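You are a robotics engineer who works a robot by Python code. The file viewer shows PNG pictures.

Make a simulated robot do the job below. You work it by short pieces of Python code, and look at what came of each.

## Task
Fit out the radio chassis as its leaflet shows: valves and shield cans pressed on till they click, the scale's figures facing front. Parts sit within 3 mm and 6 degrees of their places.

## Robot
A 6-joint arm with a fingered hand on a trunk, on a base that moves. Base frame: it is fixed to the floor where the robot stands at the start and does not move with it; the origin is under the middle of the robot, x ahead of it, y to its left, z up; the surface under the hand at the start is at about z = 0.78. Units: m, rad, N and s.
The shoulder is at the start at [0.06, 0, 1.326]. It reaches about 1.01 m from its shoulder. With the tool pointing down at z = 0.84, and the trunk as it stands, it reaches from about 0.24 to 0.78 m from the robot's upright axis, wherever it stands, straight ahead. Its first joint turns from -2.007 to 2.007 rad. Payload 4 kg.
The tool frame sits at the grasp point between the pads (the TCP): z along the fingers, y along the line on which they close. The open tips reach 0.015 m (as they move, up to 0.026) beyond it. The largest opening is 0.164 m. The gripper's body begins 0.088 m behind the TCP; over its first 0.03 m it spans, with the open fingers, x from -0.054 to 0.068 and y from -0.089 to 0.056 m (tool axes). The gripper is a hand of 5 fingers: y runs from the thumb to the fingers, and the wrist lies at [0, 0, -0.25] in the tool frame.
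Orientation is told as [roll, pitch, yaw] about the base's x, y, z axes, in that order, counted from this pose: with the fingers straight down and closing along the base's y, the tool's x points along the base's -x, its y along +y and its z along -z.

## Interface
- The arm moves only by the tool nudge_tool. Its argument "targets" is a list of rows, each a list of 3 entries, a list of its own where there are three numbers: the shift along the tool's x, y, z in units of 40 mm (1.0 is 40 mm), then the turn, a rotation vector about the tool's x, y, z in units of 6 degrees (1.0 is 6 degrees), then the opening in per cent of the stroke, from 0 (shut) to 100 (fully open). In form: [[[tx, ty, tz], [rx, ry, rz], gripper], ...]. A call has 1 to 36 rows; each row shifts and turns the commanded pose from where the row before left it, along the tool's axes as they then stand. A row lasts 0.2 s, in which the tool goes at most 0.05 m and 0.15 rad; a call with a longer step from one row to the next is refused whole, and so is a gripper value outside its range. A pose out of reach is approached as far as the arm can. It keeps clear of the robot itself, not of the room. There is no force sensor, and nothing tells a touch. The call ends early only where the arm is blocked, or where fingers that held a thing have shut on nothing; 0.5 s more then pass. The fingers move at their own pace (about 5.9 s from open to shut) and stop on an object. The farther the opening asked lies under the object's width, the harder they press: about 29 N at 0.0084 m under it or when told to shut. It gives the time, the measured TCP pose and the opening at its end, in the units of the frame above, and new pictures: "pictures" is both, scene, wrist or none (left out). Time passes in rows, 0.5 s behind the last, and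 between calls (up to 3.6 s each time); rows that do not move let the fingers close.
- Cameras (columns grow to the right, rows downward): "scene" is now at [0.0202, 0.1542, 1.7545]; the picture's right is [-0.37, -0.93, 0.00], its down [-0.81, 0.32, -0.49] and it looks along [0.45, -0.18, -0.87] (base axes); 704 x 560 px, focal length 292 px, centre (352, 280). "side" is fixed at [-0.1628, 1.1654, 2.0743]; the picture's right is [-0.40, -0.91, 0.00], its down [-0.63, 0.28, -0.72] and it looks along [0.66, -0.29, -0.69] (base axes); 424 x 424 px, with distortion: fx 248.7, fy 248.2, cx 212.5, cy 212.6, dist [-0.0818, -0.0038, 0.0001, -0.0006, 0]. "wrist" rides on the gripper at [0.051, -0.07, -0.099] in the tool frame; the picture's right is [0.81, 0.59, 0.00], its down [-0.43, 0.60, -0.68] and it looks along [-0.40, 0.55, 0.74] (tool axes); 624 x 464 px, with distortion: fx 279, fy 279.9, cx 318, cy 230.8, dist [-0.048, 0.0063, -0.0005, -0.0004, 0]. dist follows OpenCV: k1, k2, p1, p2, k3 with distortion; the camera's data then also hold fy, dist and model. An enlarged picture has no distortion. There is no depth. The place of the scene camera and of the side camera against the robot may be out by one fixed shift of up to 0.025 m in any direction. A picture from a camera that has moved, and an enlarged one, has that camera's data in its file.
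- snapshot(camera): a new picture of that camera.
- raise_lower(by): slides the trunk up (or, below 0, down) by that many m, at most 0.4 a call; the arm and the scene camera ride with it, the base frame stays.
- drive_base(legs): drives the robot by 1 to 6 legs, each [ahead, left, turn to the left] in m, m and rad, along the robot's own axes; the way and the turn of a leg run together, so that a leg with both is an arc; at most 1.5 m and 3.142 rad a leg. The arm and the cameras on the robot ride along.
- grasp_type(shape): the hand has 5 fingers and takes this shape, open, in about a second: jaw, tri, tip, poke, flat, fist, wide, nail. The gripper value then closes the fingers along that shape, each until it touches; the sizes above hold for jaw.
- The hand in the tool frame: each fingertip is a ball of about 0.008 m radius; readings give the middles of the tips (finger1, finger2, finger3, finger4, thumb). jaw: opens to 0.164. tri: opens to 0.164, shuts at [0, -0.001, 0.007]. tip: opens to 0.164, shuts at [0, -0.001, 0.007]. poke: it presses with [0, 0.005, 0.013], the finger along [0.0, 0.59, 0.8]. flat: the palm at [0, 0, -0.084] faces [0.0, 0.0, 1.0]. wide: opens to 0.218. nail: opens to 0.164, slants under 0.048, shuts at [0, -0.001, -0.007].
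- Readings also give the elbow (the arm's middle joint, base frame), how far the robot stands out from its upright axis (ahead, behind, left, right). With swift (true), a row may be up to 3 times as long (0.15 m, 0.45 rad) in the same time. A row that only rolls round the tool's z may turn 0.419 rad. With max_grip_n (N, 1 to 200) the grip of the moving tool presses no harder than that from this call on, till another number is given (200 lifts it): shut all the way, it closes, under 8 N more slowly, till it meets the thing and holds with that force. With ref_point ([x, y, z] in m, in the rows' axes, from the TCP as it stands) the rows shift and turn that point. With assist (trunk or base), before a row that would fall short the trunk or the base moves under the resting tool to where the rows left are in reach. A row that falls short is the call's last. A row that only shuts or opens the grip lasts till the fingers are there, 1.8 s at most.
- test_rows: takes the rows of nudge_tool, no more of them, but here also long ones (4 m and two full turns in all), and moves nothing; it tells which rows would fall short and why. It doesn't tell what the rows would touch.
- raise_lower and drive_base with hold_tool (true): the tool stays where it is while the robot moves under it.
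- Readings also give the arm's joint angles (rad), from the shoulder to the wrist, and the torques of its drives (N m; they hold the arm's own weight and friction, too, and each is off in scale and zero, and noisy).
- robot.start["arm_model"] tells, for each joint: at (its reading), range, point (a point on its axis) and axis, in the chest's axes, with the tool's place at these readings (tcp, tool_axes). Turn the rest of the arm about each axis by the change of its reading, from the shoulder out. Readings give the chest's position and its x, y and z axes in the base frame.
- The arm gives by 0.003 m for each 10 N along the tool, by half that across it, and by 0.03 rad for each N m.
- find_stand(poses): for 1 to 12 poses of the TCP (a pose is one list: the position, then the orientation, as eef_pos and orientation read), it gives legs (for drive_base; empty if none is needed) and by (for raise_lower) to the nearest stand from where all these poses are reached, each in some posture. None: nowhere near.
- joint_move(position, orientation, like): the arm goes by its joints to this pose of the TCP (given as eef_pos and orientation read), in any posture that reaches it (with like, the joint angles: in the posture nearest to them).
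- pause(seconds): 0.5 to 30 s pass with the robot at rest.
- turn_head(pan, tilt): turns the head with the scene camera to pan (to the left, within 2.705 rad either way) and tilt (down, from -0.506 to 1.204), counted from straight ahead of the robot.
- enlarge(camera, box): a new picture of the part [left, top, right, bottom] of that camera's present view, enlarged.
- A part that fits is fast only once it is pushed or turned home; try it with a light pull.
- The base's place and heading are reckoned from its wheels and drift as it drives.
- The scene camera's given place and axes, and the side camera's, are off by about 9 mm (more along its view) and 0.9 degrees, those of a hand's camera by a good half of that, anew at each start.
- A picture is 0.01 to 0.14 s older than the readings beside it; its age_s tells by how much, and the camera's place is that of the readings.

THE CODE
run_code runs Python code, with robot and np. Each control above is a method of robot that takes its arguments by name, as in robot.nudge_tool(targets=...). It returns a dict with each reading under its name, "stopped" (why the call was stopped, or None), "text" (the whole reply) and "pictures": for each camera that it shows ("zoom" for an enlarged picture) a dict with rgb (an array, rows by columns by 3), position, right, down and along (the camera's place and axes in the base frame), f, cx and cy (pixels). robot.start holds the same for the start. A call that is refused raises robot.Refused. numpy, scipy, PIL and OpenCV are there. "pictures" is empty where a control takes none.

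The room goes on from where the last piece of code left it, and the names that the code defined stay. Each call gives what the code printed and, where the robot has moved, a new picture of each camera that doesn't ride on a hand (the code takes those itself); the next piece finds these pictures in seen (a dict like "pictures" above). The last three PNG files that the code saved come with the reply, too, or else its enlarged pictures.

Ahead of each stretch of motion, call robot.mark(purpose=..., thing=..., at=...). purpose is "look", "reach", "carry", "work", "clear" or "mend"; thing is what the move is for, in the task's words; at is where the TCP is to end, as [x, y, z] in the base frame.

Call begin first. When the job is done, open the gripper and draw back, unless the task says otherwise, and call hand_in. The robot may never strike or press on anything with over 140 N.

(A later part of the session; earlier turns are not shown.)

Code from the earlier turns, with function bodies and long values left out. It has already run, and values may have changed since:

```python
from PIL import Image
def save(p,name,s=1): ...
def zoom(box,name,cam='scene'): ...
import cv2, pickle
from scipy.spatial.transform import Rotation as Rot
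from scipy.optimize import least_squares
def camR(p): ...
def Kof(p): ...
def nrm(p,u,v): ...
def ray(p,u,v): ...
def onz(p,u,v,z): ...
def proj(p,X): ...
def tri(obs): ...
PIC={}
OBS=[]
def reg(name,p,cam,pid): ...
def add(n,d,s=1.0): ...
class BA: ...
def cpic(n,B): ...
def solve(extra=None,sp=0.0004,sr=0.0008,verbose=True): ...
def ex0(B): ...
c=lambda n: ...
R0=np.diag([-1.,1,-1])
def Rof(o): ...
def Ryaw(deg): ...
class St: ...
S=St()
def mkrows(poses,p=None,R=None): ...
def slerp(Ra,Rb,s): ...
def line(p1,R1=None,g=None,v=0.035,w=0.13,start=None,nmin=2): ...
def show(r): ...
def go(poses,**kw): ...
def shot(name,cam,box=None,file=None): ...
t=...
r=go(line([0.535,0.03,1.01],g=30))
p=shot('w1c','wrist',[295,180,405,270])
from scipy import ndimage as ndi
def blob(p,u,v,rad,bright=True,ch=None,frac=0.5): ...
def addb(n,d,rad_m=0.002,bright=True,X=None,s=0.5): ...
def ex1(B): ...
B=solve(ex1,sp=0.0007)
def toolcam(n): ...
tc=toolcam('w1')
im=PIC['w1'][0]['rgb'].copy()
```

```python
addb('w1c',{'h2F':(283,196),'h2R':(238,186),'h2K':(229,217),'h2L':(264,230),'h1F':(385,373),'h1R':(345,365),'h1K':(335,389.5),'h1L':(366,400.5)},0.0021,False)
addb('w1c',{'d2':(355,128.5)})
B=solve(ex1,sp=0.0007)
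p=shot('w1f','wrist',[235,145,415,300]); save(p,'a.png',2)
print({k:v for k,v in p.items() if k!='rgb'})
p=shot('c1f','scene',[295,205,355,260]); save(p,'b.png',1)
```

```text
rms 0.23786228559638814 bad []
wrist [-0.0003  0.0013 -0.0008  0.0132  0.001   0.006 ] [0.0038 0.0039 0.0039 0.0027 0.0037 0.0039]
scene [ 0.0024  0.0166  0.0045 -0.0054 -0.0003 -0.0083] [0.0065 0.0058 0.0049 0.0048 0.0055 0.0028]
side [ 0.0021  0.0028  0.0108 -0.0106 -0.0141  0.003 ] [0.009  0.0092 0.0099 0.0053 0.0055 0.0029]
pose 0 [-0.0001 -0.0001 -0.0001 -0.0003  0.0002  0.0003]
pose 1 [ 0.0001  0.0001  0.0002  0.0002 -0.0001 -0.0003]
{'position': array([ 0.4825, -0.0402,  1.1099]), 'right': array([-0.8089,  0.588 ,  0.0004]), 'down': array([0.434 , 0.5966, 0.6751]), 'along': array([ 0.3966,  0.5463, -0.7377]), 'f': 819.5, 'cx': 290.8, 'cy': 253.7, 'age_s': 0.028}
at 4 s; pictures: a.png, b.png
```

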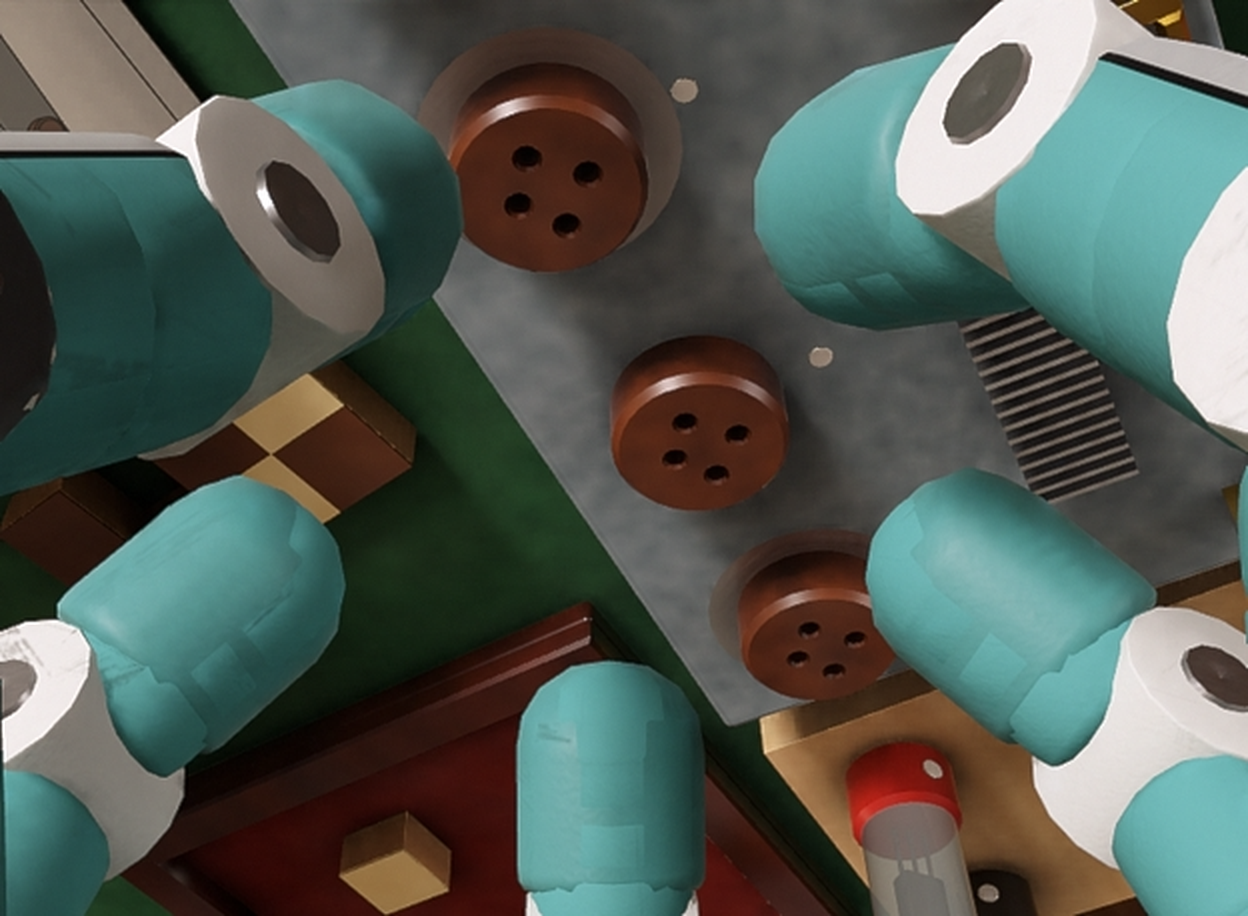

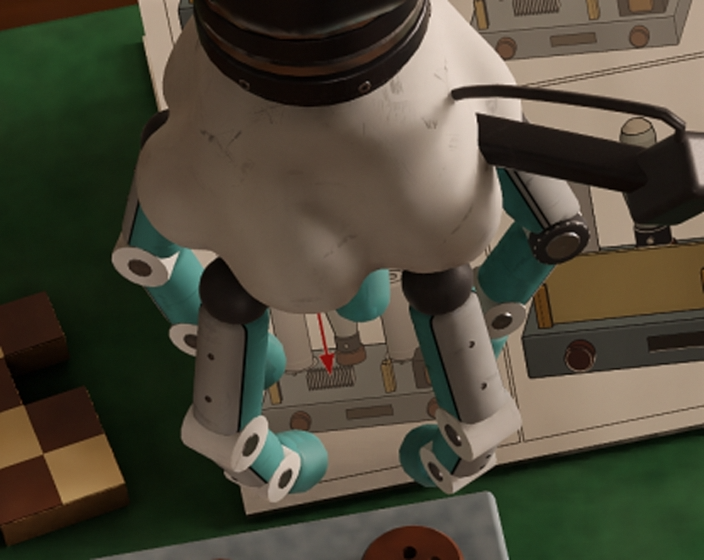

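```python
sil={2:[(520,715),(535,690),(575,665),(610,661),(645,664),(682,688),(700,715)],
3:[(205,486),(242,476),(275,481),(310,510),(337,545),(345,585),(338,620)],
1:[(1010,480),(972,467),(935,474),(900,505),(872,540),(865,575),(872,610)],
0:[(820,92),(778,135),(757,180),(755,220),(765,260)],
4:[(340,80),(370,88),(410,115),(440,145),(460,185)]}
tc=toolcam('w1f'); FT=np.array(S.r['fingertips'])
az=np.radians([-18,54,126,198,-90]); FTn=np.c_[0.0322*np.cos(az),0.0322*np.sin(az),np.full(5,0.007)]
for keys in ([0,1,2,3],[0,1,2,3,4]):
  for fix in (True,False):
    def f(x):
        out=[]
        for k in keys:
            e=np.array([np.cos(az[k]),np.sin(az[k]),0]); ax=-e*0.5+np.array([0,0,.866]) if k<4 else -e*.27+np.array([0,0,.96])
            rho=x[3] if k<4 else x[4]
            C=FTn[k]-ax*((rho-0.008) if fix else 0)
            for u,v in sil[k]:
                o,d=ray(tc,u/2-.25,v/2-.25); o=o+camR(tc)@x[:3]; out.append(np.linalg.norm(np.cross(C-o,d))-rho)
        return np.array(out+[(x[4]-x[3])*0.1])*1000
    s=least_squares(f,[0,0,0,0.009,0.009],x_scale=0.001); print(keys,fix,s.x[:3]+B.cam['wrist'][:3],s.x[3:],'tool',camR(tc)@(s.x[:3]+B.cam['wrist'][:3]),np.std(s.fun))
```

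```text
[0, 1, 2, 3] True [-0.0024 -0.0044  0.0045] [0.0091 0.0091] tool [-0.0017 -0.0016  0.0063] 0.2617269618343431
[0, 1, 2, 3] False [-0.0023 -0.0051  0.0076] [0.009 0.009] tool [-0.0026 -0.0003  0.0091] 0.2571718658502796
[0, 1, 2, 3, 4] True [-0.0024 -0.0044  0.0045] [0.0091 0.0084] tool [-0.0017 -0.0016  0.0063] 0.25314816655030326
[0, 1, 2, 3, 4] False [-0.0023 -0.0051  0.0074] [0.009  0.0084] tool [-0.0025 -0.0004  0.0089] 0.2491180641357907
at 4 s; pictures: none, as the robot has not moved
```

```python
def ex2(B): return ex1(B)+list((B.cam['wrist'][:3]-np.array([-0.0024,-0.0044,0.0045]))/np.array([.0004,.0006,.0015]))
B=solve(ex2,sp=0.0007)
for k in B.X: print(k,B.X[k])
def circ(C,r,ax=(0,0,1),n=72):
    ax=np.array(ax,float); ax/=np.linalg.norm(ax); e1=np.array([1.,0,0])-ax*ax[0]; e1/=np.linalg.norm(e1); e2=np.cross(ax,e1)
    t=np.linspace(0,2*np.pi,n,endpoint=False); return np.array(C)+r*(np.outer(np.cos(t),e1)+np.outer(np.sin(t),e2))
def overlay(n,curves,s=2,crop=None,q=None):
    q=cpic(n,B) if q is None else q; im=np.array(Image.fromarray(q['rgb']).resize((q['rgb'].shape[1]*s,q['rgb'].shape[0]*s),Image.LANCZOS))
    cols=[(0,255,255),(255,0,255),(255,255,0),(0,255,0),(80,120,255)]
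    for i,cv in enumerate(curves):
        uv=(np.atleast_2d(proj(q,cv))+.5)*s-.5
        for u,v in uv:
            if abs(u)<5000 and abs(v)<5000: cv2.circle(im,(int(round(u*8)),int(round(v*8))),8,cols[i%5],-1,cv2.LINE_AA,3)
    im=Image.fromarray(im)
    return im.crop([x*s for x in crop]) if crop else im
# side outlines of the bases (vertical cylinders)
def fitcyl(obs,c0,r=None):
    def f(x):
        out=[]
        for n,u,v in obs:
            o,d=ray(cpic(n,B),u,v); nn=np.cross(d,[0,0,1]); nn/=np.linalg.norm(nn); out.append(abs((np.r_[x[:2],0]-o)@nn)-(r or x[2]))
        return np.array(out+[(x[2]-0.016)*1e-3])*1000
    s=least_squares(f,[*c0,0.016],x_scale=.001); return s.x,s.fun.round(2)
print('red',fitcyl([('w1b',219,95),('w1b',293,92),('w0c',163,145),('w0c',224,140),('zv',393,192),('zv',476,162),('s0b',174,165),('s0b',235,176)],[.632,.318]))
print('red glass',fitcyl([('w1b',234,170),('w1b',304,170),('w0c',178,220),('w0c',235,210),('zv',368,143),('zv',437,108)],[.632,.318]))
print('red top',tri([(c('zv'),381,90),(c('w0c'),220,280),(c('s0b'),226,84),(c('w1b'),283,250)]))
x=fitcyl([('w1b',219,95),('w1b',293,92),('w0c',163,145),('w0c',224,140),('zv',393,192),('zv',476,162),('s0b',174,165),('s0b',235,176)],[.632,.318])[0]
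zd=B.X['rdot'][2]
cv=[circ([x[0],x[1],zd-0.009],x[2]),circ([x[0],x[1],zd+0.009],x[2]),circ([x[0],x[1],zd+0.055],0.013),circ([x[0],x[1],zd+0.07],0.004)]
overlay('w1b',cv,3,[150,30,450,300]).save('a.png'); overlay('zv',cv,3,[280,30,580,300]).save('b.png')
```

```text
rms 0.23924309494259086 bad []
wrist [-0.0024 -0.0043  0.0038  0.013   0.0009  0.006 ] [0.0004 0.0006 0.0015 0.0027 0.0038 0.0039]
scene [ 0.0041  0.0183  0.0108 -0.0057 -0.0007 -0.0082] [0.0057 0.0047 0.0037 0.0048 0.0055 0.0028]
side [ 0.003   0.005   0.0146 -0.0115 -0.0146  0.0033] [0.0088 0.009  0.0098 0.0053 0.0055 0.0029]
pose 0 [-0.0001 -0.0002 -0.0001 -0.0003  0.0002  0.0003]
pose 1 [ 0.0001  0.0002  0.0002  0.0002 -0.0001 -0.0003]
canA [ 0.5321 -0.1537  0.8848]
canB [ 0.462  -0.1822  0.8848]
d1 [0.5772 0.2278 0.8207]
d2 [0.5658 0.1585 0.8207]
d3 [0.5545 0.0891 0.8207]
d4 [0.5432 0.0197 0.8207]
gdot [0.551  0.41   0.8088]
h1F [0.5975 0.2241 0.8354]
h1K [0.6118 0.2217 0.8355]
h1L [0.6072 0.2307 0.8354]
h1R [0.6045 0.2148 0.8354]
h2F [0.5861 0.1548 0.8354]
h2K [0.6003 0.1525 0.8355]
h2L [0.5957 0.1613 0.8355]
h2R [0.5932 0.1455 0.8355]
h3F [0.5747 0.0855 0.8354]
h3K [0.5891 0.0831 0.8354]
h3L [0.5844 0.092  0.8354]
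h3R [0.5819 0.0762 0.8354]
h4F [0.5634 0.0162 0.8354]
h4K [0.5778 0.0137 0.8355]
h4L [0.5732 0.0227 0.8354]
h4R [0.5706 0.0069 0.8354]
kdot [0.6325 0.3736 0.8088]
rdot [0.6179 0.3104 0.8088]
ydot [0.5378 0.3342 0.8087]
red (array([0.6307, 0.3178, 0.0157]), array([-0.69, -0.39, -0.11, -0.04,  0.16,  0.58,  0.41,  0.08, -0.  ]))
red glass (array([0.6315, 0.3177, 0.0138]), array([-0.8 , -0.13,  0.73,  0.09,  0.04,  0.08, -0.  ]))
red top (array([0.6319, 0.318 , 0.8762]), [0.0013698827939829245, 0.0005807128008238029, 0.0011072326531634889, 0.00028405900515294635])
at 4 s; pictures: a.png, b.png
```

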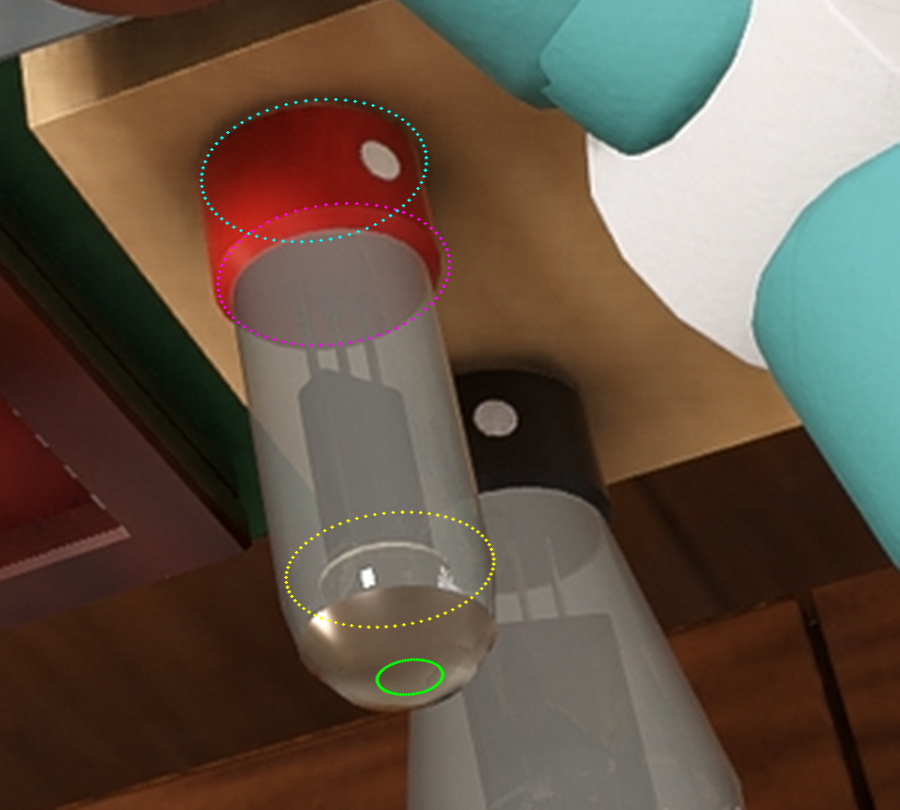

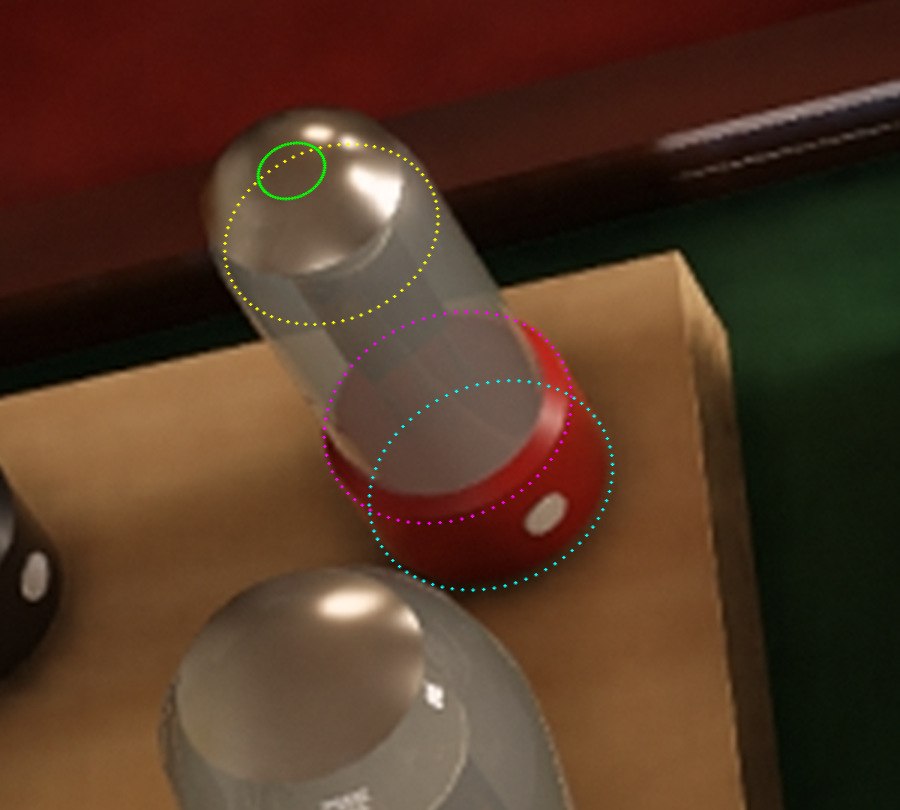

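```python
r=go(line([0.634,0.318,0.925]))
p=shot('w2','wrist',file='a.png')
CO=np.array([0.0509,-0.070,-0.099])
def camtool():
    out={}
    for n,(p,cam,pid) in PIC.items():
        if cam=='wrist' and pid not in out:
            R=Rof(S.log[pid]['orientation']); out[pid]=(R.T@(p['position']-np.array(S.log[pid]['eef_pos'])),R.T@camR(p))
    return out
for k,v in camtool().items(): print(k,v[0],v[1].T.ravel())
print(p['position'])
```

```text
t 6.9 pos [0.6308, 0.3193, 0.9253] cmd [0.634 0.318 0.925] ori [-0.004, 0.002, -0.001] w 0.0488 stopped None
 q [-0.506, 1.147, 0.0, 1.208, 0.002, 0.789, -1.065] tau [-0.29, -28.37, -0.22, -7.8, -0.11, 0.31, -0.16] chest [0.0028, 0.0023, 1.3254]
0 [ 0.0499 -0.0709 -0.0988] [ 0.809   0.5877 -0.0007 -0.4319  0.5937 -0.6789 -0.3986  0.5496  0.7342]
1 [ 0.0502 -0.0712 -0.0975] [ 0.8095  0.5871  0.     -0.432   0.5957 -0.6772 -0.3976  0.5481  0.7358]
2 [ 0.0492 -0.0717 -0.0986] [ 0.8102  0.5861 -0.0031 -0.4324  0.5942 -0.6782 -0.3957  0.5509  0.7348]
[0.5817 0.248  1.0243]
at 7 s; pictures: scene, side, a.png
```

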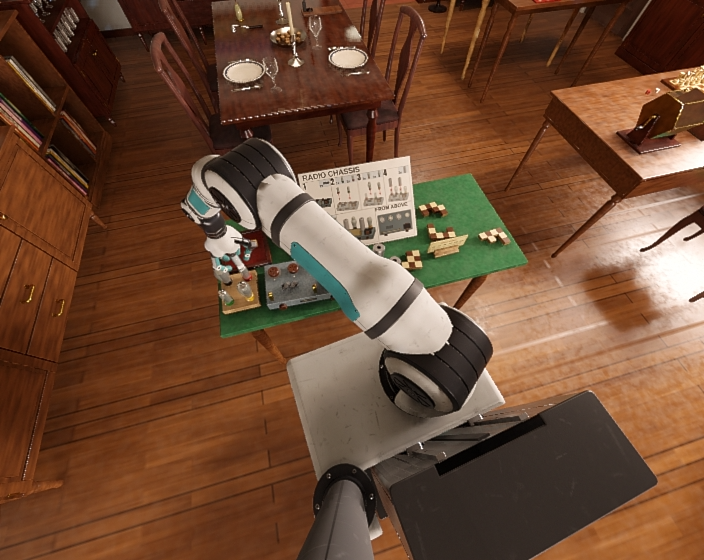

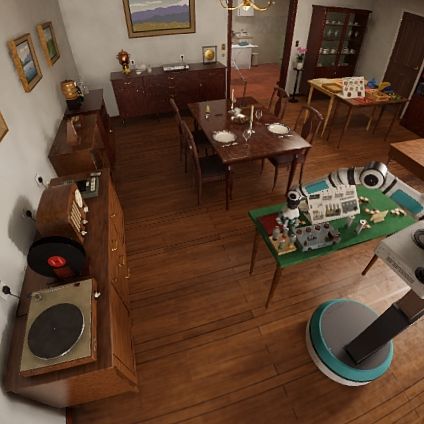

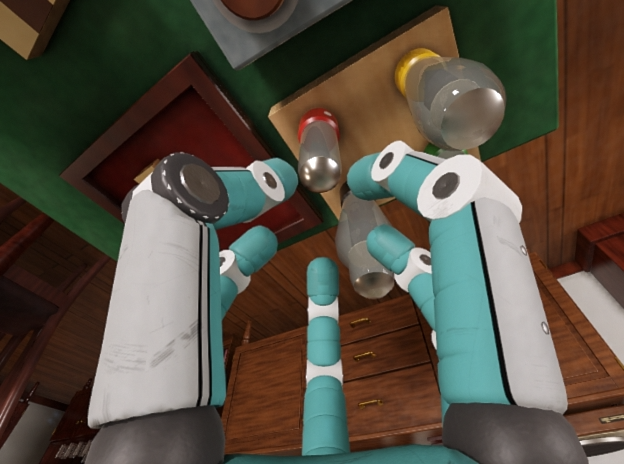

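```python
p=shot('w2a','wrist',[255,95,385,200],'a.png')
p=shot('c2s','scene',[420,222,478,268],'b.png')
p=shot('c2l','scene',[368,195,424,245],'c.png')
p=shot('w2b','wrist',[375,0,525,165])
p=shot('w2c','wrist',[185,0,345,120])
```

```text
at 7 s; pictures: a.png, b.png, c.png
```

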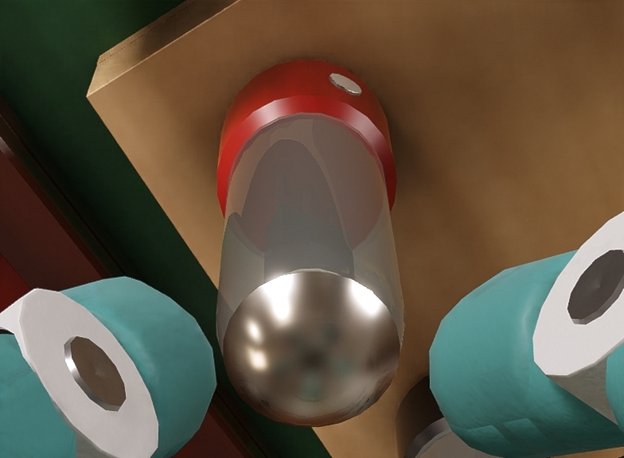

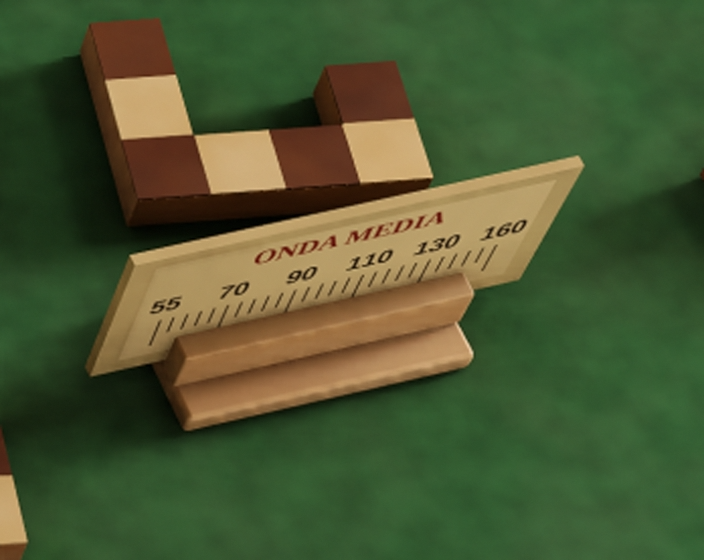

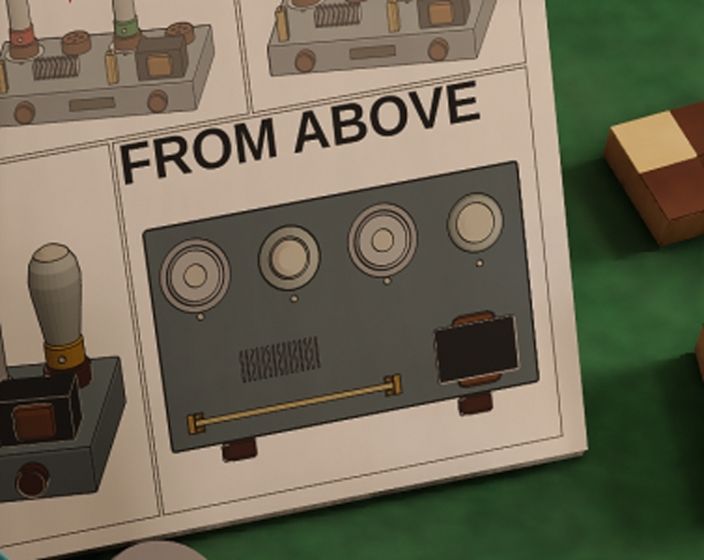

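```python
add('w2a',{'rdot':(346,83.5),'blkKR':(87,95)},1.0)
add('zv',{'blkKR':(506,114),'blkFR':(543,424),'blkFL':(206,502)},1.5)
add('w1b',{'blkKR':(161,72)},1.0)
add('s0b',{'blkFR':(349,325),'blkFL':(134,384)},1.5)
add('w2',{'blkFR':(449,8)},1.0)
B=solve(ex2,sp=0.0004)
print({k:B.X[k] for k in ('rdot','blkKR','blkFR','blkFL','d1','h1F')})
def frame(x):
    return np.array(x[:3]),Rot.from_rotvec([x[3],x[4],0]).as_matrix()
def featpts(x,q,ft):
    C,R=frame(x); o=R.T@(q['position']-C); a0=np.arctan2(o[1],o[0]); D=np.hypot(o[0],o[1])
    if ft[0]=='c':
        _,r,z,a1,a2=ft[:5]; t=a0+np.radians(np.linspace(a1,a2,max(3,int(abs(a2-a1)/6))))
        P=np.c_[r*np.cos(t),r*np.sin(t),np.full(len(t),z)]; T=np.c_[-np.sin(t),np.cos(t),0*t]
    else:
        _,r0,z0,r1,z1,sg=ft[:6]; s=np.linspace(0,1,8); r=r0+(r1-r0)*s; z=z0+(z1-z0)*s; k=(r1-r0)/(z1-z0)
        t=a0+sg*np.arccos(np.clip((r+k*(o[2]-z))/D,-1,1))
        P=np.c_[r*np.cos(t),r*np.sin(t),z]; T=np.c_[k*np.cos(t),k*np.sin(t),np.ones(8)]
    return P@R.T+C,T@R.T
def pj(q,X):
    c_=(X-q['position'])@np.array([q['right'],q['down'],q['along']]).T
    return proj(q,X) if 'dist' in q else c_[:,:2]/c_[:,2:]*q['f']+[q['cx'],q['cy']]
def search(q,P,T,w,chan=None):
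    uv=pj(q,P); t=pj(q,P+T*1e-4)-uv; t/=np.linalg.norm(t,axis=1)[:,None]; n=np.c_[t[:,1],-t[:,0]]
    im=q['rgb'].astype(float)
    im=np.sqrt(im+4)*16 if chan is None else chan(im)
    s=np.arange(-w-1,w+1.01,0.25); G=0
    for ch in range(im.shape[2]):
        pr=0
        for dt in(-1,0,1):
            pts_=uv[:,None,:]+s[None,:,None]*n[:,None,:]+dt*t[:,None,:]
            pr=pr+ndi.map_coordinates(im[...,ch],[pts_[...,1],pts_[...,0]],order=1,mode='nearest')/3
        G=G+ndi.gaussian_filter1d(pr,3,axis=1,order=1,mode='nearest')**2
    G=np.sqrt(G)*4; i=(G*np.exp(-(s/(1.5*w))**2)).argmax(1); g=G[np.arange(len(i)),i]
    H,W=im.shape[:2]; ok=(np.abs(s[i])<=w)&(g>2.0)&(uv[:,0]>2)&(uv[:,0]<W-3)&(uv[:,1]>2)&(uv[:,1]<H-3)
    return uv+n*s[i][:,None],n,ok
def chroma(im): return 300*(im+3)/(im.sum(2,keepdims=True)+9)
def fitrev(views,x0,sig,ws=(10,6,4,3),extra=None,verbose=True):
    # views: list of (picname or pic, featfun(x)->list)
    x0=np.array(x0,float); x=x0.copy(); sig=np.array(sig,float); Q=[(cpic(n,B) if isinstance(n,str) else n,ff) for n,ff in views]
    for w in ws:
        M=[]
        for q,ff in Q:
            for j,ft in enumerate(ff(x)):
                P,T=featpts(x,q,ft); M.append((q,ff,j)+search(q,P,T,w,chroma if ft[-1]=='chroma' else None))
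        def f(y,parts=False):
            out=[((pj(q,featpts(y,q,ff(y)[j])[0])-e)*n).sum(1)[ok] for q,ff,j,e,n,ok in M]
            if parts: return out
            return np.concatenate(out+[(y-x0)/sig]+([np.array(extra(y))] if extra else []))
        s=least_squares(f,x,x_scale=.001,loss='cauchy',f_scale=max(1.0,w/3)); x=s.x
    if verbose: print('fit',x,'\n sd',np.sqrt(np.diag(np.linalg.inv(s.jac.T@s.jac))),'\n res',[(len(o),round(float(np.median(np.abs(o))),2)) if len(o) else 0 for o in f(x,True)])
    return x
def drawfit(n,ff,x,s=2,crop=None,more=[]):
    q=cpic(n,B); return overlay(n,[featpts(x,q,ft)[0] for ft in ff(x)]+more,s,crop)
def ffs(x):
    rb,zb,rg,zg,rc,zc_=x[5:11]
    return [('c',rb,0,-55,55,'chroma'),('c',rb,zb,-60,60),('c',rb,zb,85,105,'chroma'),('c',rb,zb,-105,-85,'chroma'),('c',rg,zg,-70,70,'chroma'),('c',rc,zc_,-70,70),('l',rb,0.003,rb,0.016,1,'chroma'),('l',rb,0.003,rb,0.016,-1,'chroma')]
x=fitrev([('w2a',ffs),('w1b',ffs),('zv',ffs)],[.6315,.318,.7995,0,0,.016,.018,.014,.020,.0125,.073],[.01,.01,.01,.001,.001]+[.003]*6)
drawfit('w2a',ffs,x).save('a.png'); drawfit('w1b',ffs,x,3,[150,30,450,300]).save('b.png'); save(PIC['w2b'][0],'c.png')
d=B.X['rdot']-x[:3]; print(np.hypot(*d[:2]),d[2],np.degrees(np.arctan2(d[1],d[0]))%360)
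```

```text
rms 0.24900043350411122 bad []
wrist [-0.0024 -0.0043  0.0038  0.0129 -0.0005  0.0065] [0.0004 0.0006 0.0015 0.0021 0.0026 0.0034]
scene [ 0.0033  0.0188  0.013  -0.0045  0.0004 -0.007 ] [0.0048 0.0045 0.0022 0.0046 0.0045 0.0012]
side [ 0.006   0.0045  0.0178 -0.011  -0.015   0.0044] [0.0074 0.0085 0.0073 0.0052 0.0052 0.0017]
pose 0 [-0.0001  0.     -0.0001 -0.0003  0.0004  0.0003]
pose 1 [ 0.0002 -0.0001  0.0001  0.0002 -0.0003 -0.0004]
pose 2 [-0.0001  0.0001 -0.0001  0.0001  0.0001  0.0001]
{'rdot': array([0.6183, 0.3089, 0.8095]), 'blkKR': array([0.6584, 0.2862, 0.799 ]), 'blkFR': array([0.5199, 0.3025, 0.7985]), 'blkFL': array([0.5341, 0.4252, 0.7978]), 'd1': array([0.5776, 0.2266, 0.8214]), 'h1F': array([0.5979, 0.2228, 0.836 ])}
fit [ 0.6322  0.3163  0.8008 -0.0005 -0.0021  0.0154  0.0173  0.0134  0.0196  0.0122  0.073 ] 
 sd [0.0001 0.0001 0.0001 0.0012 0.0013 0.     0.0001 0.0001 0.0002 0.0001 0.0002] 
 res [(18, 0.25), (20, 0.25), (3, 0.73), (3, 0.28), (23, 0.44), (22, 0.34), (8, 0.39), (8, 1.0), (18, 0.24), (20, 0.23), (3, 0.01), (3, 0.01), (23, 0.02), (23, 0.25), (8, 0.26), (8, 1.0), (18, 0.25), (20, 0.13), (3, 0.26), (3, 0.24), (23, 0.47), (23, 0.5), (8, 0.51), (8, 0.38)]
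0.015720487348243634 0.00872494031300819 208.41177312326002
at 7 s; pictures: a.png, b.png, c.png
```

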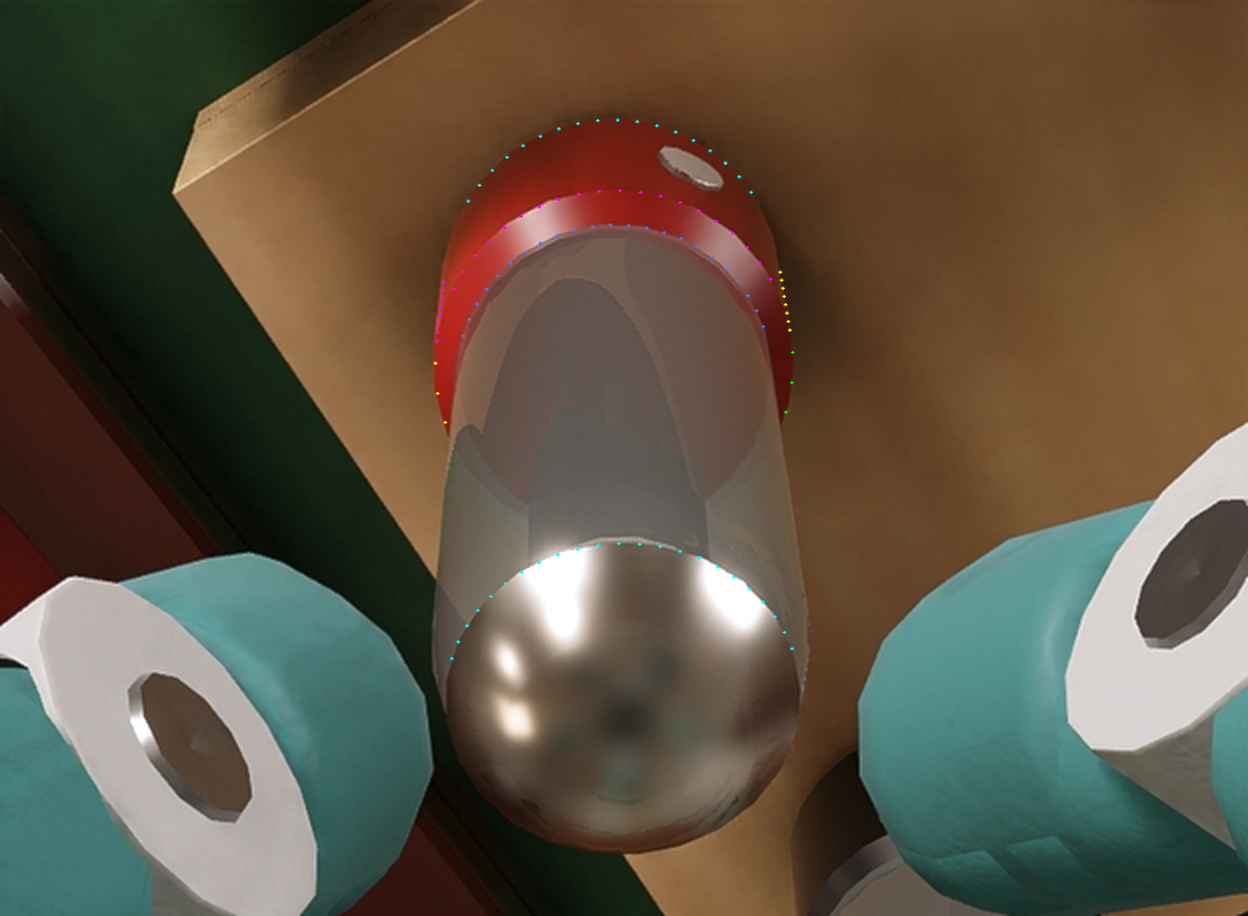

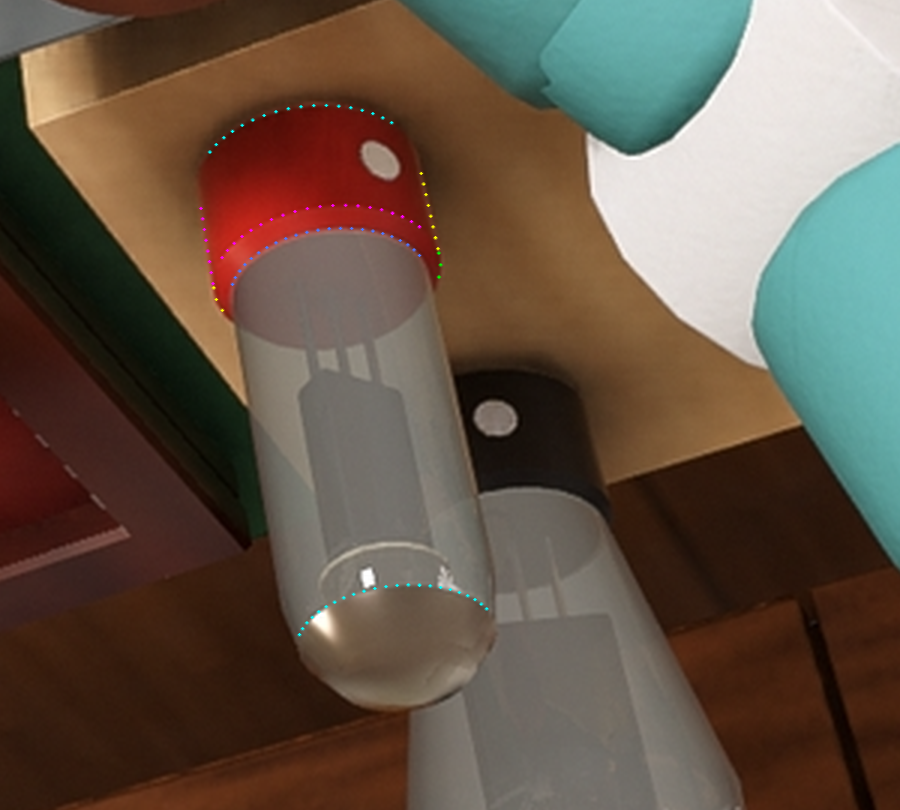

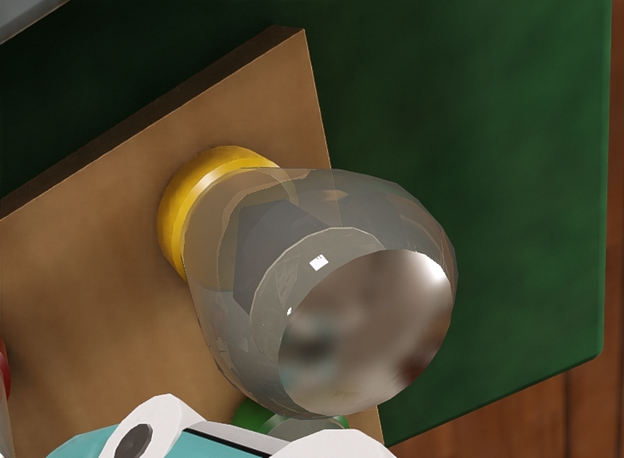

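```python
XR=x.copy()
tc=toolcam('w1')
for az_,sg,uvs in [(-18,-1,[(446,186),(386,160)]),(-90,1,[(198,183),(270,180)]),(54,-1,[(425,259)]),(198,1,[(222,261)])]:
    a=np.radians(az_); e=np.array([np.cos(a),np.sin(a),0]); n=sg*np.array([-np.sin(a),np.cos(a),0])
    for uv in uvs:
        o,d=ray(tc,*uv); X=o+d*(0.011-o@n)/(d@n); print(az_,uv,'r',X@e,'z',X[2])
def prof(n,C,uvs):
    q=cpic(n,B); out=[]
    for uv in uvs:
        o,d=ray(q,*uv); t=((np.array(C[:2])-o[:2])@d[:2])/(d[:2]@d[:2]); X=o+t*d; out.append((round(float(np.hypot(*(X[:2]-C[:2]))),4),round(float(X[2]-0.8005),4)))
    return out
def ffb(x):
    rb,zb,rg,zg=x[5:9]
    return [('c',rb,0,-55,55,'chroma'),('c',rb,zb,-60,60),('c',rg,zg,-70,70,'chroma'),('l',rb,0.003,rb,0.016,1,'chroma'),('l',rb,0.003,rb,0.016,-1,'chroma')]
yt=tri([(c('zv'),381,250),(c('w0c'),399,280),(c('s0b'),313,172)])[0]; kt=tri([(c('zv'),148,83),(c('w0c'),283,402),(c('s0b'),118,69),(c('w1b'),366,415)])[0]; gt=tri([(c('zv'),197,321),(c('w0c'),424,296),(c('s0b'),181,229)])[0]
print(yt,kt,gt)
XY=fitrev([('w0c',ffb),('zv',ffb)],[*yt[:2],.8005,0,0,.0154,.0173,.0134,.0196],[.01,.01,.0005,.001,.001]+[.001]*4)
def ffk(x): return [f[:-1] if f[-1]=='chroma' else f for f in ffb(x)]
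XK=fitrev([('w1b',lambda x:[ffk(x)[0],ffk(x)[2]]),('zv',ffk),('s0b',ffk)],[*kt[:2],.8005,0,0,.0154,.0173,.0134,.0196],[.01,.01,.0005,.001,.001]+[.0003]*4)
XG=fitrev([('zv',ffs),('s0b',ffs)],[*gt[:2],.8005,0,0,*XR[5:]],[.01,.01,.0005,.001,.001]+[.0001]*6)
print('black',prof('w1b',XK,[(354,198),(378,250),(397,292),(403,318),(400,338),(393,352),(399,385),(400,408),(388,424)]),prof('w1b',XK,[(289,275),(286,310),(293,340),(315,365),(322,395),(334,418)]))
print('yellow',prof('w0c',XY,[(324,130),(331,185),(338,235),(348,265),(370,285)]),prof('w0c',XY,[(382,122),(405,170),(425,210),(433,245),(430,275)]))
for nm,X_,k in (('y',XY,'ydot'),('k',XK,'kdot'),('g',XG,'gdot')):
    d=B.X[k]-X_[:3]; print(nm,np.hypot(*d[:2]),d[2],np.degrees(np.arctan2(d[1],d[0]))%360)
```

```text
-18 (446, 186) r 0.05880340948648901 z -0.04208274810085809
-18 (386, 160) r 0.047868793247538025 z -0.013434195900549908
-90 (198, 183) r 0.06147964272827289 z -0.04377929469133305
-90 (270, 180) r 0.04387734925448944 z -0.01967901720682956
54 (425, 259) r 0.042968176061894216 z -0.011804812263589454
198 (222, 261) r 0.04272659022469845 z -0.012299598929114655
[0.5532 0.3251 0.8946] [0.6398 0.3855 0.9113] [0.5606 0.3947 0.8769]
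fit [0.5525 0.3253 0.7996 0.     0.     0.0152 0.0217 0.0135 0.0202] 
 sd [0.0001 0.0001 0.0002 0.001  0.001  0.0001 0.0002 0.0002 0.0003] 
 res [(18, 0.24), (20, 0.51), (23, 0.13), (8, 0.08), (8, 0.75), (18, 0.54), (20, 1.61), (21, 0.52), (8, 1.57), (8, 0.07)]
fit [ 0.6402  0.3863  0.8001 -0.0003 -0.0001  0.0152  0.0217  0.0139  0.0198] 
 sd [0.0001 0.0001 0.0002 0.0012 0.001  0.0001 0.0002 0.0002 0.0003] 
 res [(13, 0.51), (23, 0.26), (18, 0.28), (20, 0.38), (23, 0.24), (8, 0.42), (8, 0.94), (18, 0.46), (20, 0.52), (23, 0.24), (8, 0.62), (8, 0.25)]
fit [ 0.5604  0.3954  0.8001 -0.0003  0.0007  0.015   0.0226  0.0133  0.0196  0.0119  0.073 ] 
 sd [0.0001 0.0001 0.0002 0.001  0.0016 0.0001 0.0002 0.0001 0.0001 0.0001 0.0001] 
 res [(18, 0.23), (20, 0.56), (3, 0.58), (3, 1.36), (23, 0.25), (23, 0.27), (8, 1.0), (8, 0.39), (18, 0.22), (20, 0.56), (3, 0.71), (3, 0.39), (23, 0.04), (23, 0.41), (8, 0.13), (8, 0.64)]
black [(0.0157, 0.0167), (0.0202, 0.0434), (0.0234, 0.0634), (0.023, 0.0747), (0.0199, 0.0825), (0.0159, 0.0876), (0.0151, 0.1008), (0.0134, 0.1094), (0.0076, 0.1147)] [(0.0185, 0.0485), (0.0224, 0.0641), (0.0218, 0.0773), (0.015, 0.0885), (0.0145, 0.1007), (0.0117, 0.11)]
yellow [(0.013, 0.0192), (0.0171, 0.0466), (0.0204, 0.0702), (0.0197, 0.084), (0.0128, 0.094)] [(0.0146, 0.0208), (0.0177, 0.0459), (0.0205, 0.0657), (0.0188, 0.0815), (0.0135, 0.0938)]
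y 0.015972754735854532 0.009747700684589411 152.29826666443998
k 0.01604452195574702 0.009430011404904737 243.4072931965061
g 0.015672443966072896 0.009304262165443333 124.19000307983686
at 7 s; pictures: none, as the robot has not moved
```

```python
PROF={'s':[(0,.0155),(.018,.0155),(.02,.014),(.066,.014),(.074,.012),(.08,.004)],
'k':[(0,.0155),(.018,.0155),(.02,.014),(.046,.019),(.064,.023),(.076,.0225),(.083,.019),(.088,.0155),(.101,.015),(.11,.0125),(.115,.006)],
'y':[(0,.0155),(.018,.0155),(.02,.014),(.046,.0175),(.068,.0205),(.083,.019),(.094,.013),(.098,.005)],
'c':[(0,.022),(.1,.022),(.105,.019)]}
def fingers(p,yaw,rt,which=range(5)):
    out=[]
    for k in which:
        a=np.radians([198,126,54,-18,-90][k]+yaw); e=np.array([np.cos(a),np.sin(a),0]); dr=rt-0.032
        J=[(rt,.007,.009),(.046+.72*dr,-.013,.0105),(.059+.35*dr,-.042,.0115),(.045,-.09,.012)]
        for A_,B_ in zip(J,J[1:]):
            for s in np.linspace(0,1,8):
                r_,z_,w_=np.array(A_)*(1-s)+np.array(B_)*s; out.append([*(np.array(p)+e*r_-[0,0,z_]),w_])
    return np.array(out)
def clear(F,C,kind):
    pr=np.array(PROF[kind]); zs=np.linspace(0,pr[-1,0],60); rs=np.interp(zs,pr[:,0],pr[:,1])
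    rr=np.hypot(F[:,0]-C[0],F[:,1]-C[1]); d=np.hypot(np.maximum(rr[:,None]-rs,0),(F[:,2]-C[2])[:,None]-zs)
    return (d.min(1)-F[:,3]).min()
for z in (0.847,0.855,0.862):
    for yaw in (-9,-6,-3,0):
        print(z,yaw,[[round(clear(fingers([*XR[:2],z],yaw,rt),C,k),4) for C,k in((XK,'k'),(XY,'y'))] for rt in(0.029,0.022)])
RC=np.array([[0.8090,0.5878,0],[-0.434,0.5972,-0.6745],[-0.3965,0.5457,0.7383]]).T
u_,_,vt=np.linalg.svd(RC); RC=u_@vt
def tcp(n):
    p=PIC[n][0]; R=camR(p)@RC.T; return p['position']-R@CO,R
def eul(R): return Rot.from_matrix(R@R0.T).as_euler('xyz')
for n in('w0a','w1','w2'): print(tcp(n)[0],eul(tcp(n)[1]))
```

```text
0.847 -9 [[np.float64(0.0059), np.float64(0.0)], [np.float64(0.0066), np.float64(0.0016)]]
0.847 -6 [[np.float64(0.0076), np.float64(0.0022)], [np.float64(0.0082), np.float64(0.0035)]]
0.847 -3 [[np.float64(0.0049), np.float64(0.0045)], [np.float64(0.0057), np.float64(0.0057)]]
0.847 0 [[np.float64(0.0023), np.float64(0.007)], [np.float64(0.0032), np.float64(0.008)]]
0.855 -9 [[np.float64(0.007), np.float64(0.0028)], [np.float64(0.008), np.float64(0.005)]]
0.855 -6 [[np.float64(0.0086), np.float64(0.0046)], [np.float64(0.0094), np.float64(0.0066)]]
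0.855 -3 [[np.float64(0.0061), np.float64(0.0067)], [np.float64(0.0072), np.float64(0.0085)]]
0.855 0 [[np.float64(0.0037), np.float64(0.0089)], [np.float64(0.005), np.float64(0.0106)]]
0.862 -9 [[np.float64(0.0081), np.float64(0.0055)], [np.float64(0.0097), np.float64(0.008)]]
0.862 -6 [[np.float64(0.0095), np.float64(0.0071)], [np.float64(0.011), np.float64(0.0095)]]
0.862 -3 [[np.float64(0.0072), np.float64(0.009)], [np.float64(0.009), np.float64(0.0111)]]
0.862 0 [[np.float64(0.0051), np.float64(0.011)], [np.float64(0.0071), np.float64(0.0129)]]
[ 0.4478 -0.2297  1.0449] [ 0.0033 -0.001  -0.0009]
[0.5334 0.0299 1.011 ] [ 0.0009 -0.0001 -0.0001]
[0.6324 0.3182 0.9254] [0.0019 0.0015 0.0011]
at 7 s; pictures: none, as the robot has not moved
```

```python
off=S.p-tcp('w2')[0]
tgt=np.array([XR[0],XR[1],0.853])
robot.mark(purpose='reach',thing='red valve',at=list(map(float,tgt)))
r=go(line(tgt+off,Ryaw(-3.5),g=24,v=0.02))
p=shot('w3','wrist',file='a.png'); print(tcp('w3')[0],eul(tcp('w3')[1]))
p=shot('w3a','wrist',[235,150,405,320])
x=fitrev([('w3a',ffs)],XR,[.003,.003,.003,.01,.01]+[.00002]*6)
drawfit('w3a',ffs,x).save('b.png')
p=shot('s3','side',[258,205,312,259],'c.png')
```

```text
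t 8.6 pos [0.6318, 0.3162, 0.8529] cmd [0.6338 0.3161 0.8526] ori [-0.005, 0.004, -0.057] w 0.039 stopped None
 q [-0.503, 1.311, 0.0, 1.094, 0.0, 0.738, -1.009] tau [-0.64, -28.94, -0.44, -7.34, -0.16, 0.12, -0.14] chest [0.0029, 0.0023, 1.3254]
[0.6333 0.3156 0.852 ] [-0.      0.0016 -0.0599]
fit [ 0.6326  0.3162  0.7998 -0.0004 -0.0042  0.0154  0.0173  0.0134  0.0196  0.0122  0.073 ] 
 sd [0.0002 0.0003 0.0008 0.0049 0.0037 0.     0.     0.     0.     0.     0.    ] 
 res [(18, 0.19), (15, 0.03), 0, 0, (16, 0.23), (23, 0.23), 0, 0]
at 9 s; pictures: scene, side, a.png, b.png, c.png
```

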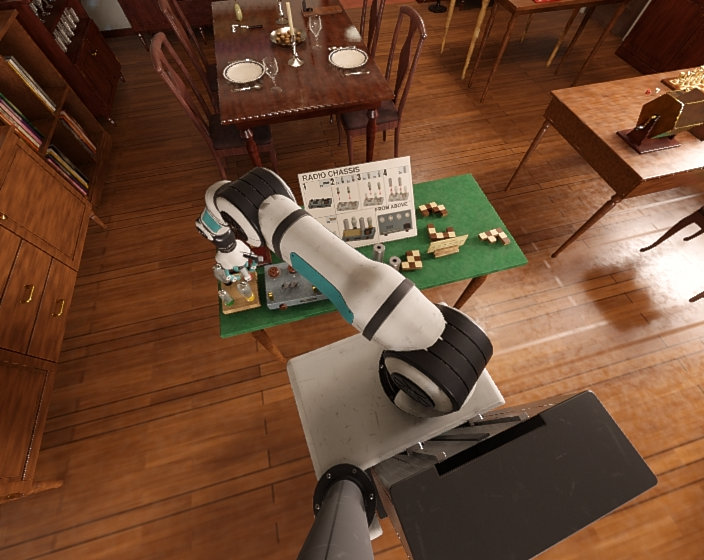

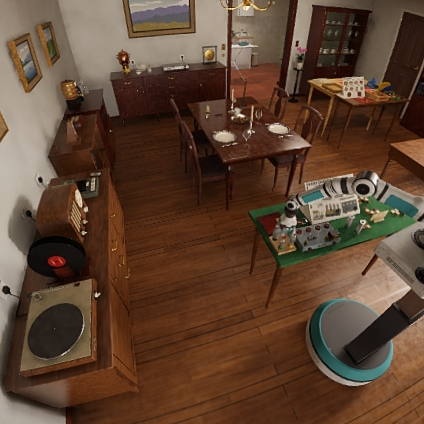

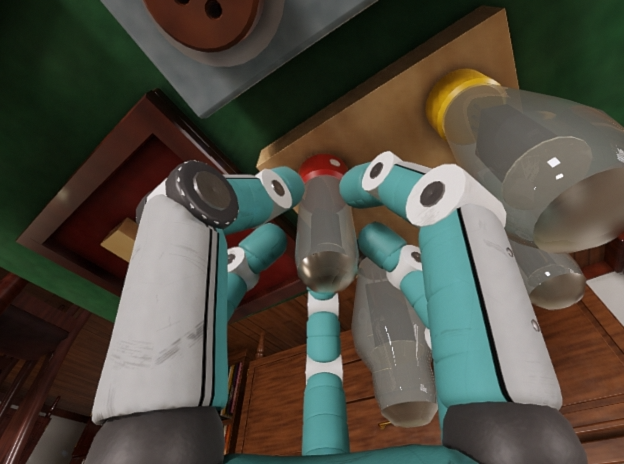

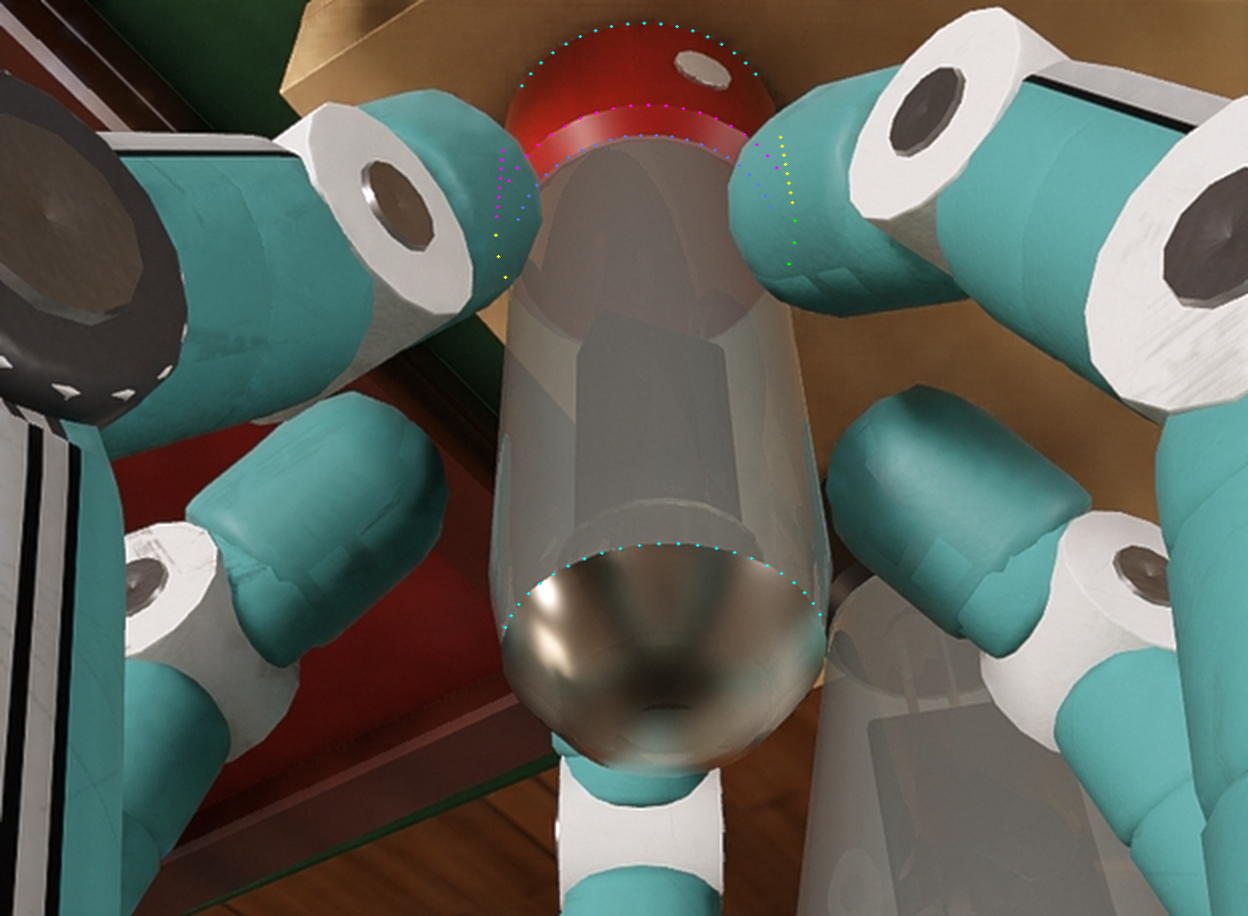

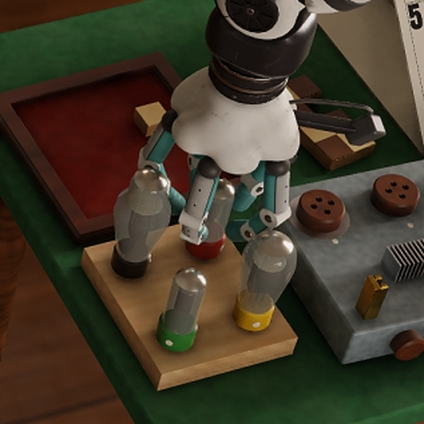

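```python
p=shot('w3c','wrist',[140,0,310,130]); p=shot('w3y','wrist',[415,0,624,260]); p=shot('w3k','wrist',[330,250,470,440])
X3=x.copy()
pg=S.p+np.array([-0.0007,0.0005,0])
r=go([(pg,S.R,22),(pg,S.R,0),(pg,S.R,0)],max_grip_n=20)
print(r['fingertips'])
p=shot('w4a','wrist',[235,140,405,310])
def ffh(x):
    rb,zb,rg,zg,rc,zc_=x[5:11]
    return [('c',rb,0,-55,55,'chroma'),('c',rb,zb,-25,25),('c',rg,zg,-22,22,'chroma'),('c',rc,zc_,-70,70)]
x=fitrev([('w4a',ffh)],X3,[.003,.003,.0003,.05,.05]+[.00002]*6)
print(tcp('w4a')[0],eul(tcp('w4a')[1]))
drawfit('w4a',ffh,x).save('b.png')
```

```text
t 10.5 pos [0.6322, 0.3183, 0.8537] cmd [0.6331 0.3166 0.8526] ori [-0.005, 0.002, -0.057] w 0.0218 stopped None
 q [-0.504, 1.311, 0.0, 1.094, -0.002, 0.737, -1.009] tau [-0.62, -29.59, -0.28, -7.33, -0.14, 0.26, -0.11] chest [0.0029, 0.0024, 1.3254]
[[0.0171, -0.0053, 0.0055], [0.0099, 0.0133, 0.0055], [-0.0099, 0.0136, 0.0051], [-0.0169, -0.0052, 0.0067], [0.0, -0.0179, 0.0064]]
fit [ 0.6336  0.3163  0.7998  0.0007 -0.032   0.0154  0.0173  0.0134  0.0196  0.0122  0.073 ] 
 sd [0.0004 0.0003 0.0003 0.0044 0.0052 0.     0.     0.     0.     0.     0.    ] 
 res [0, (4, 0.49), (7, 0.15), (17, 1.25)]
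[0.6324 0.3166 0.8519] [ 0.0003  0.0012 -0.0566]
at 11 s; pictures: scene, side, b.png
```

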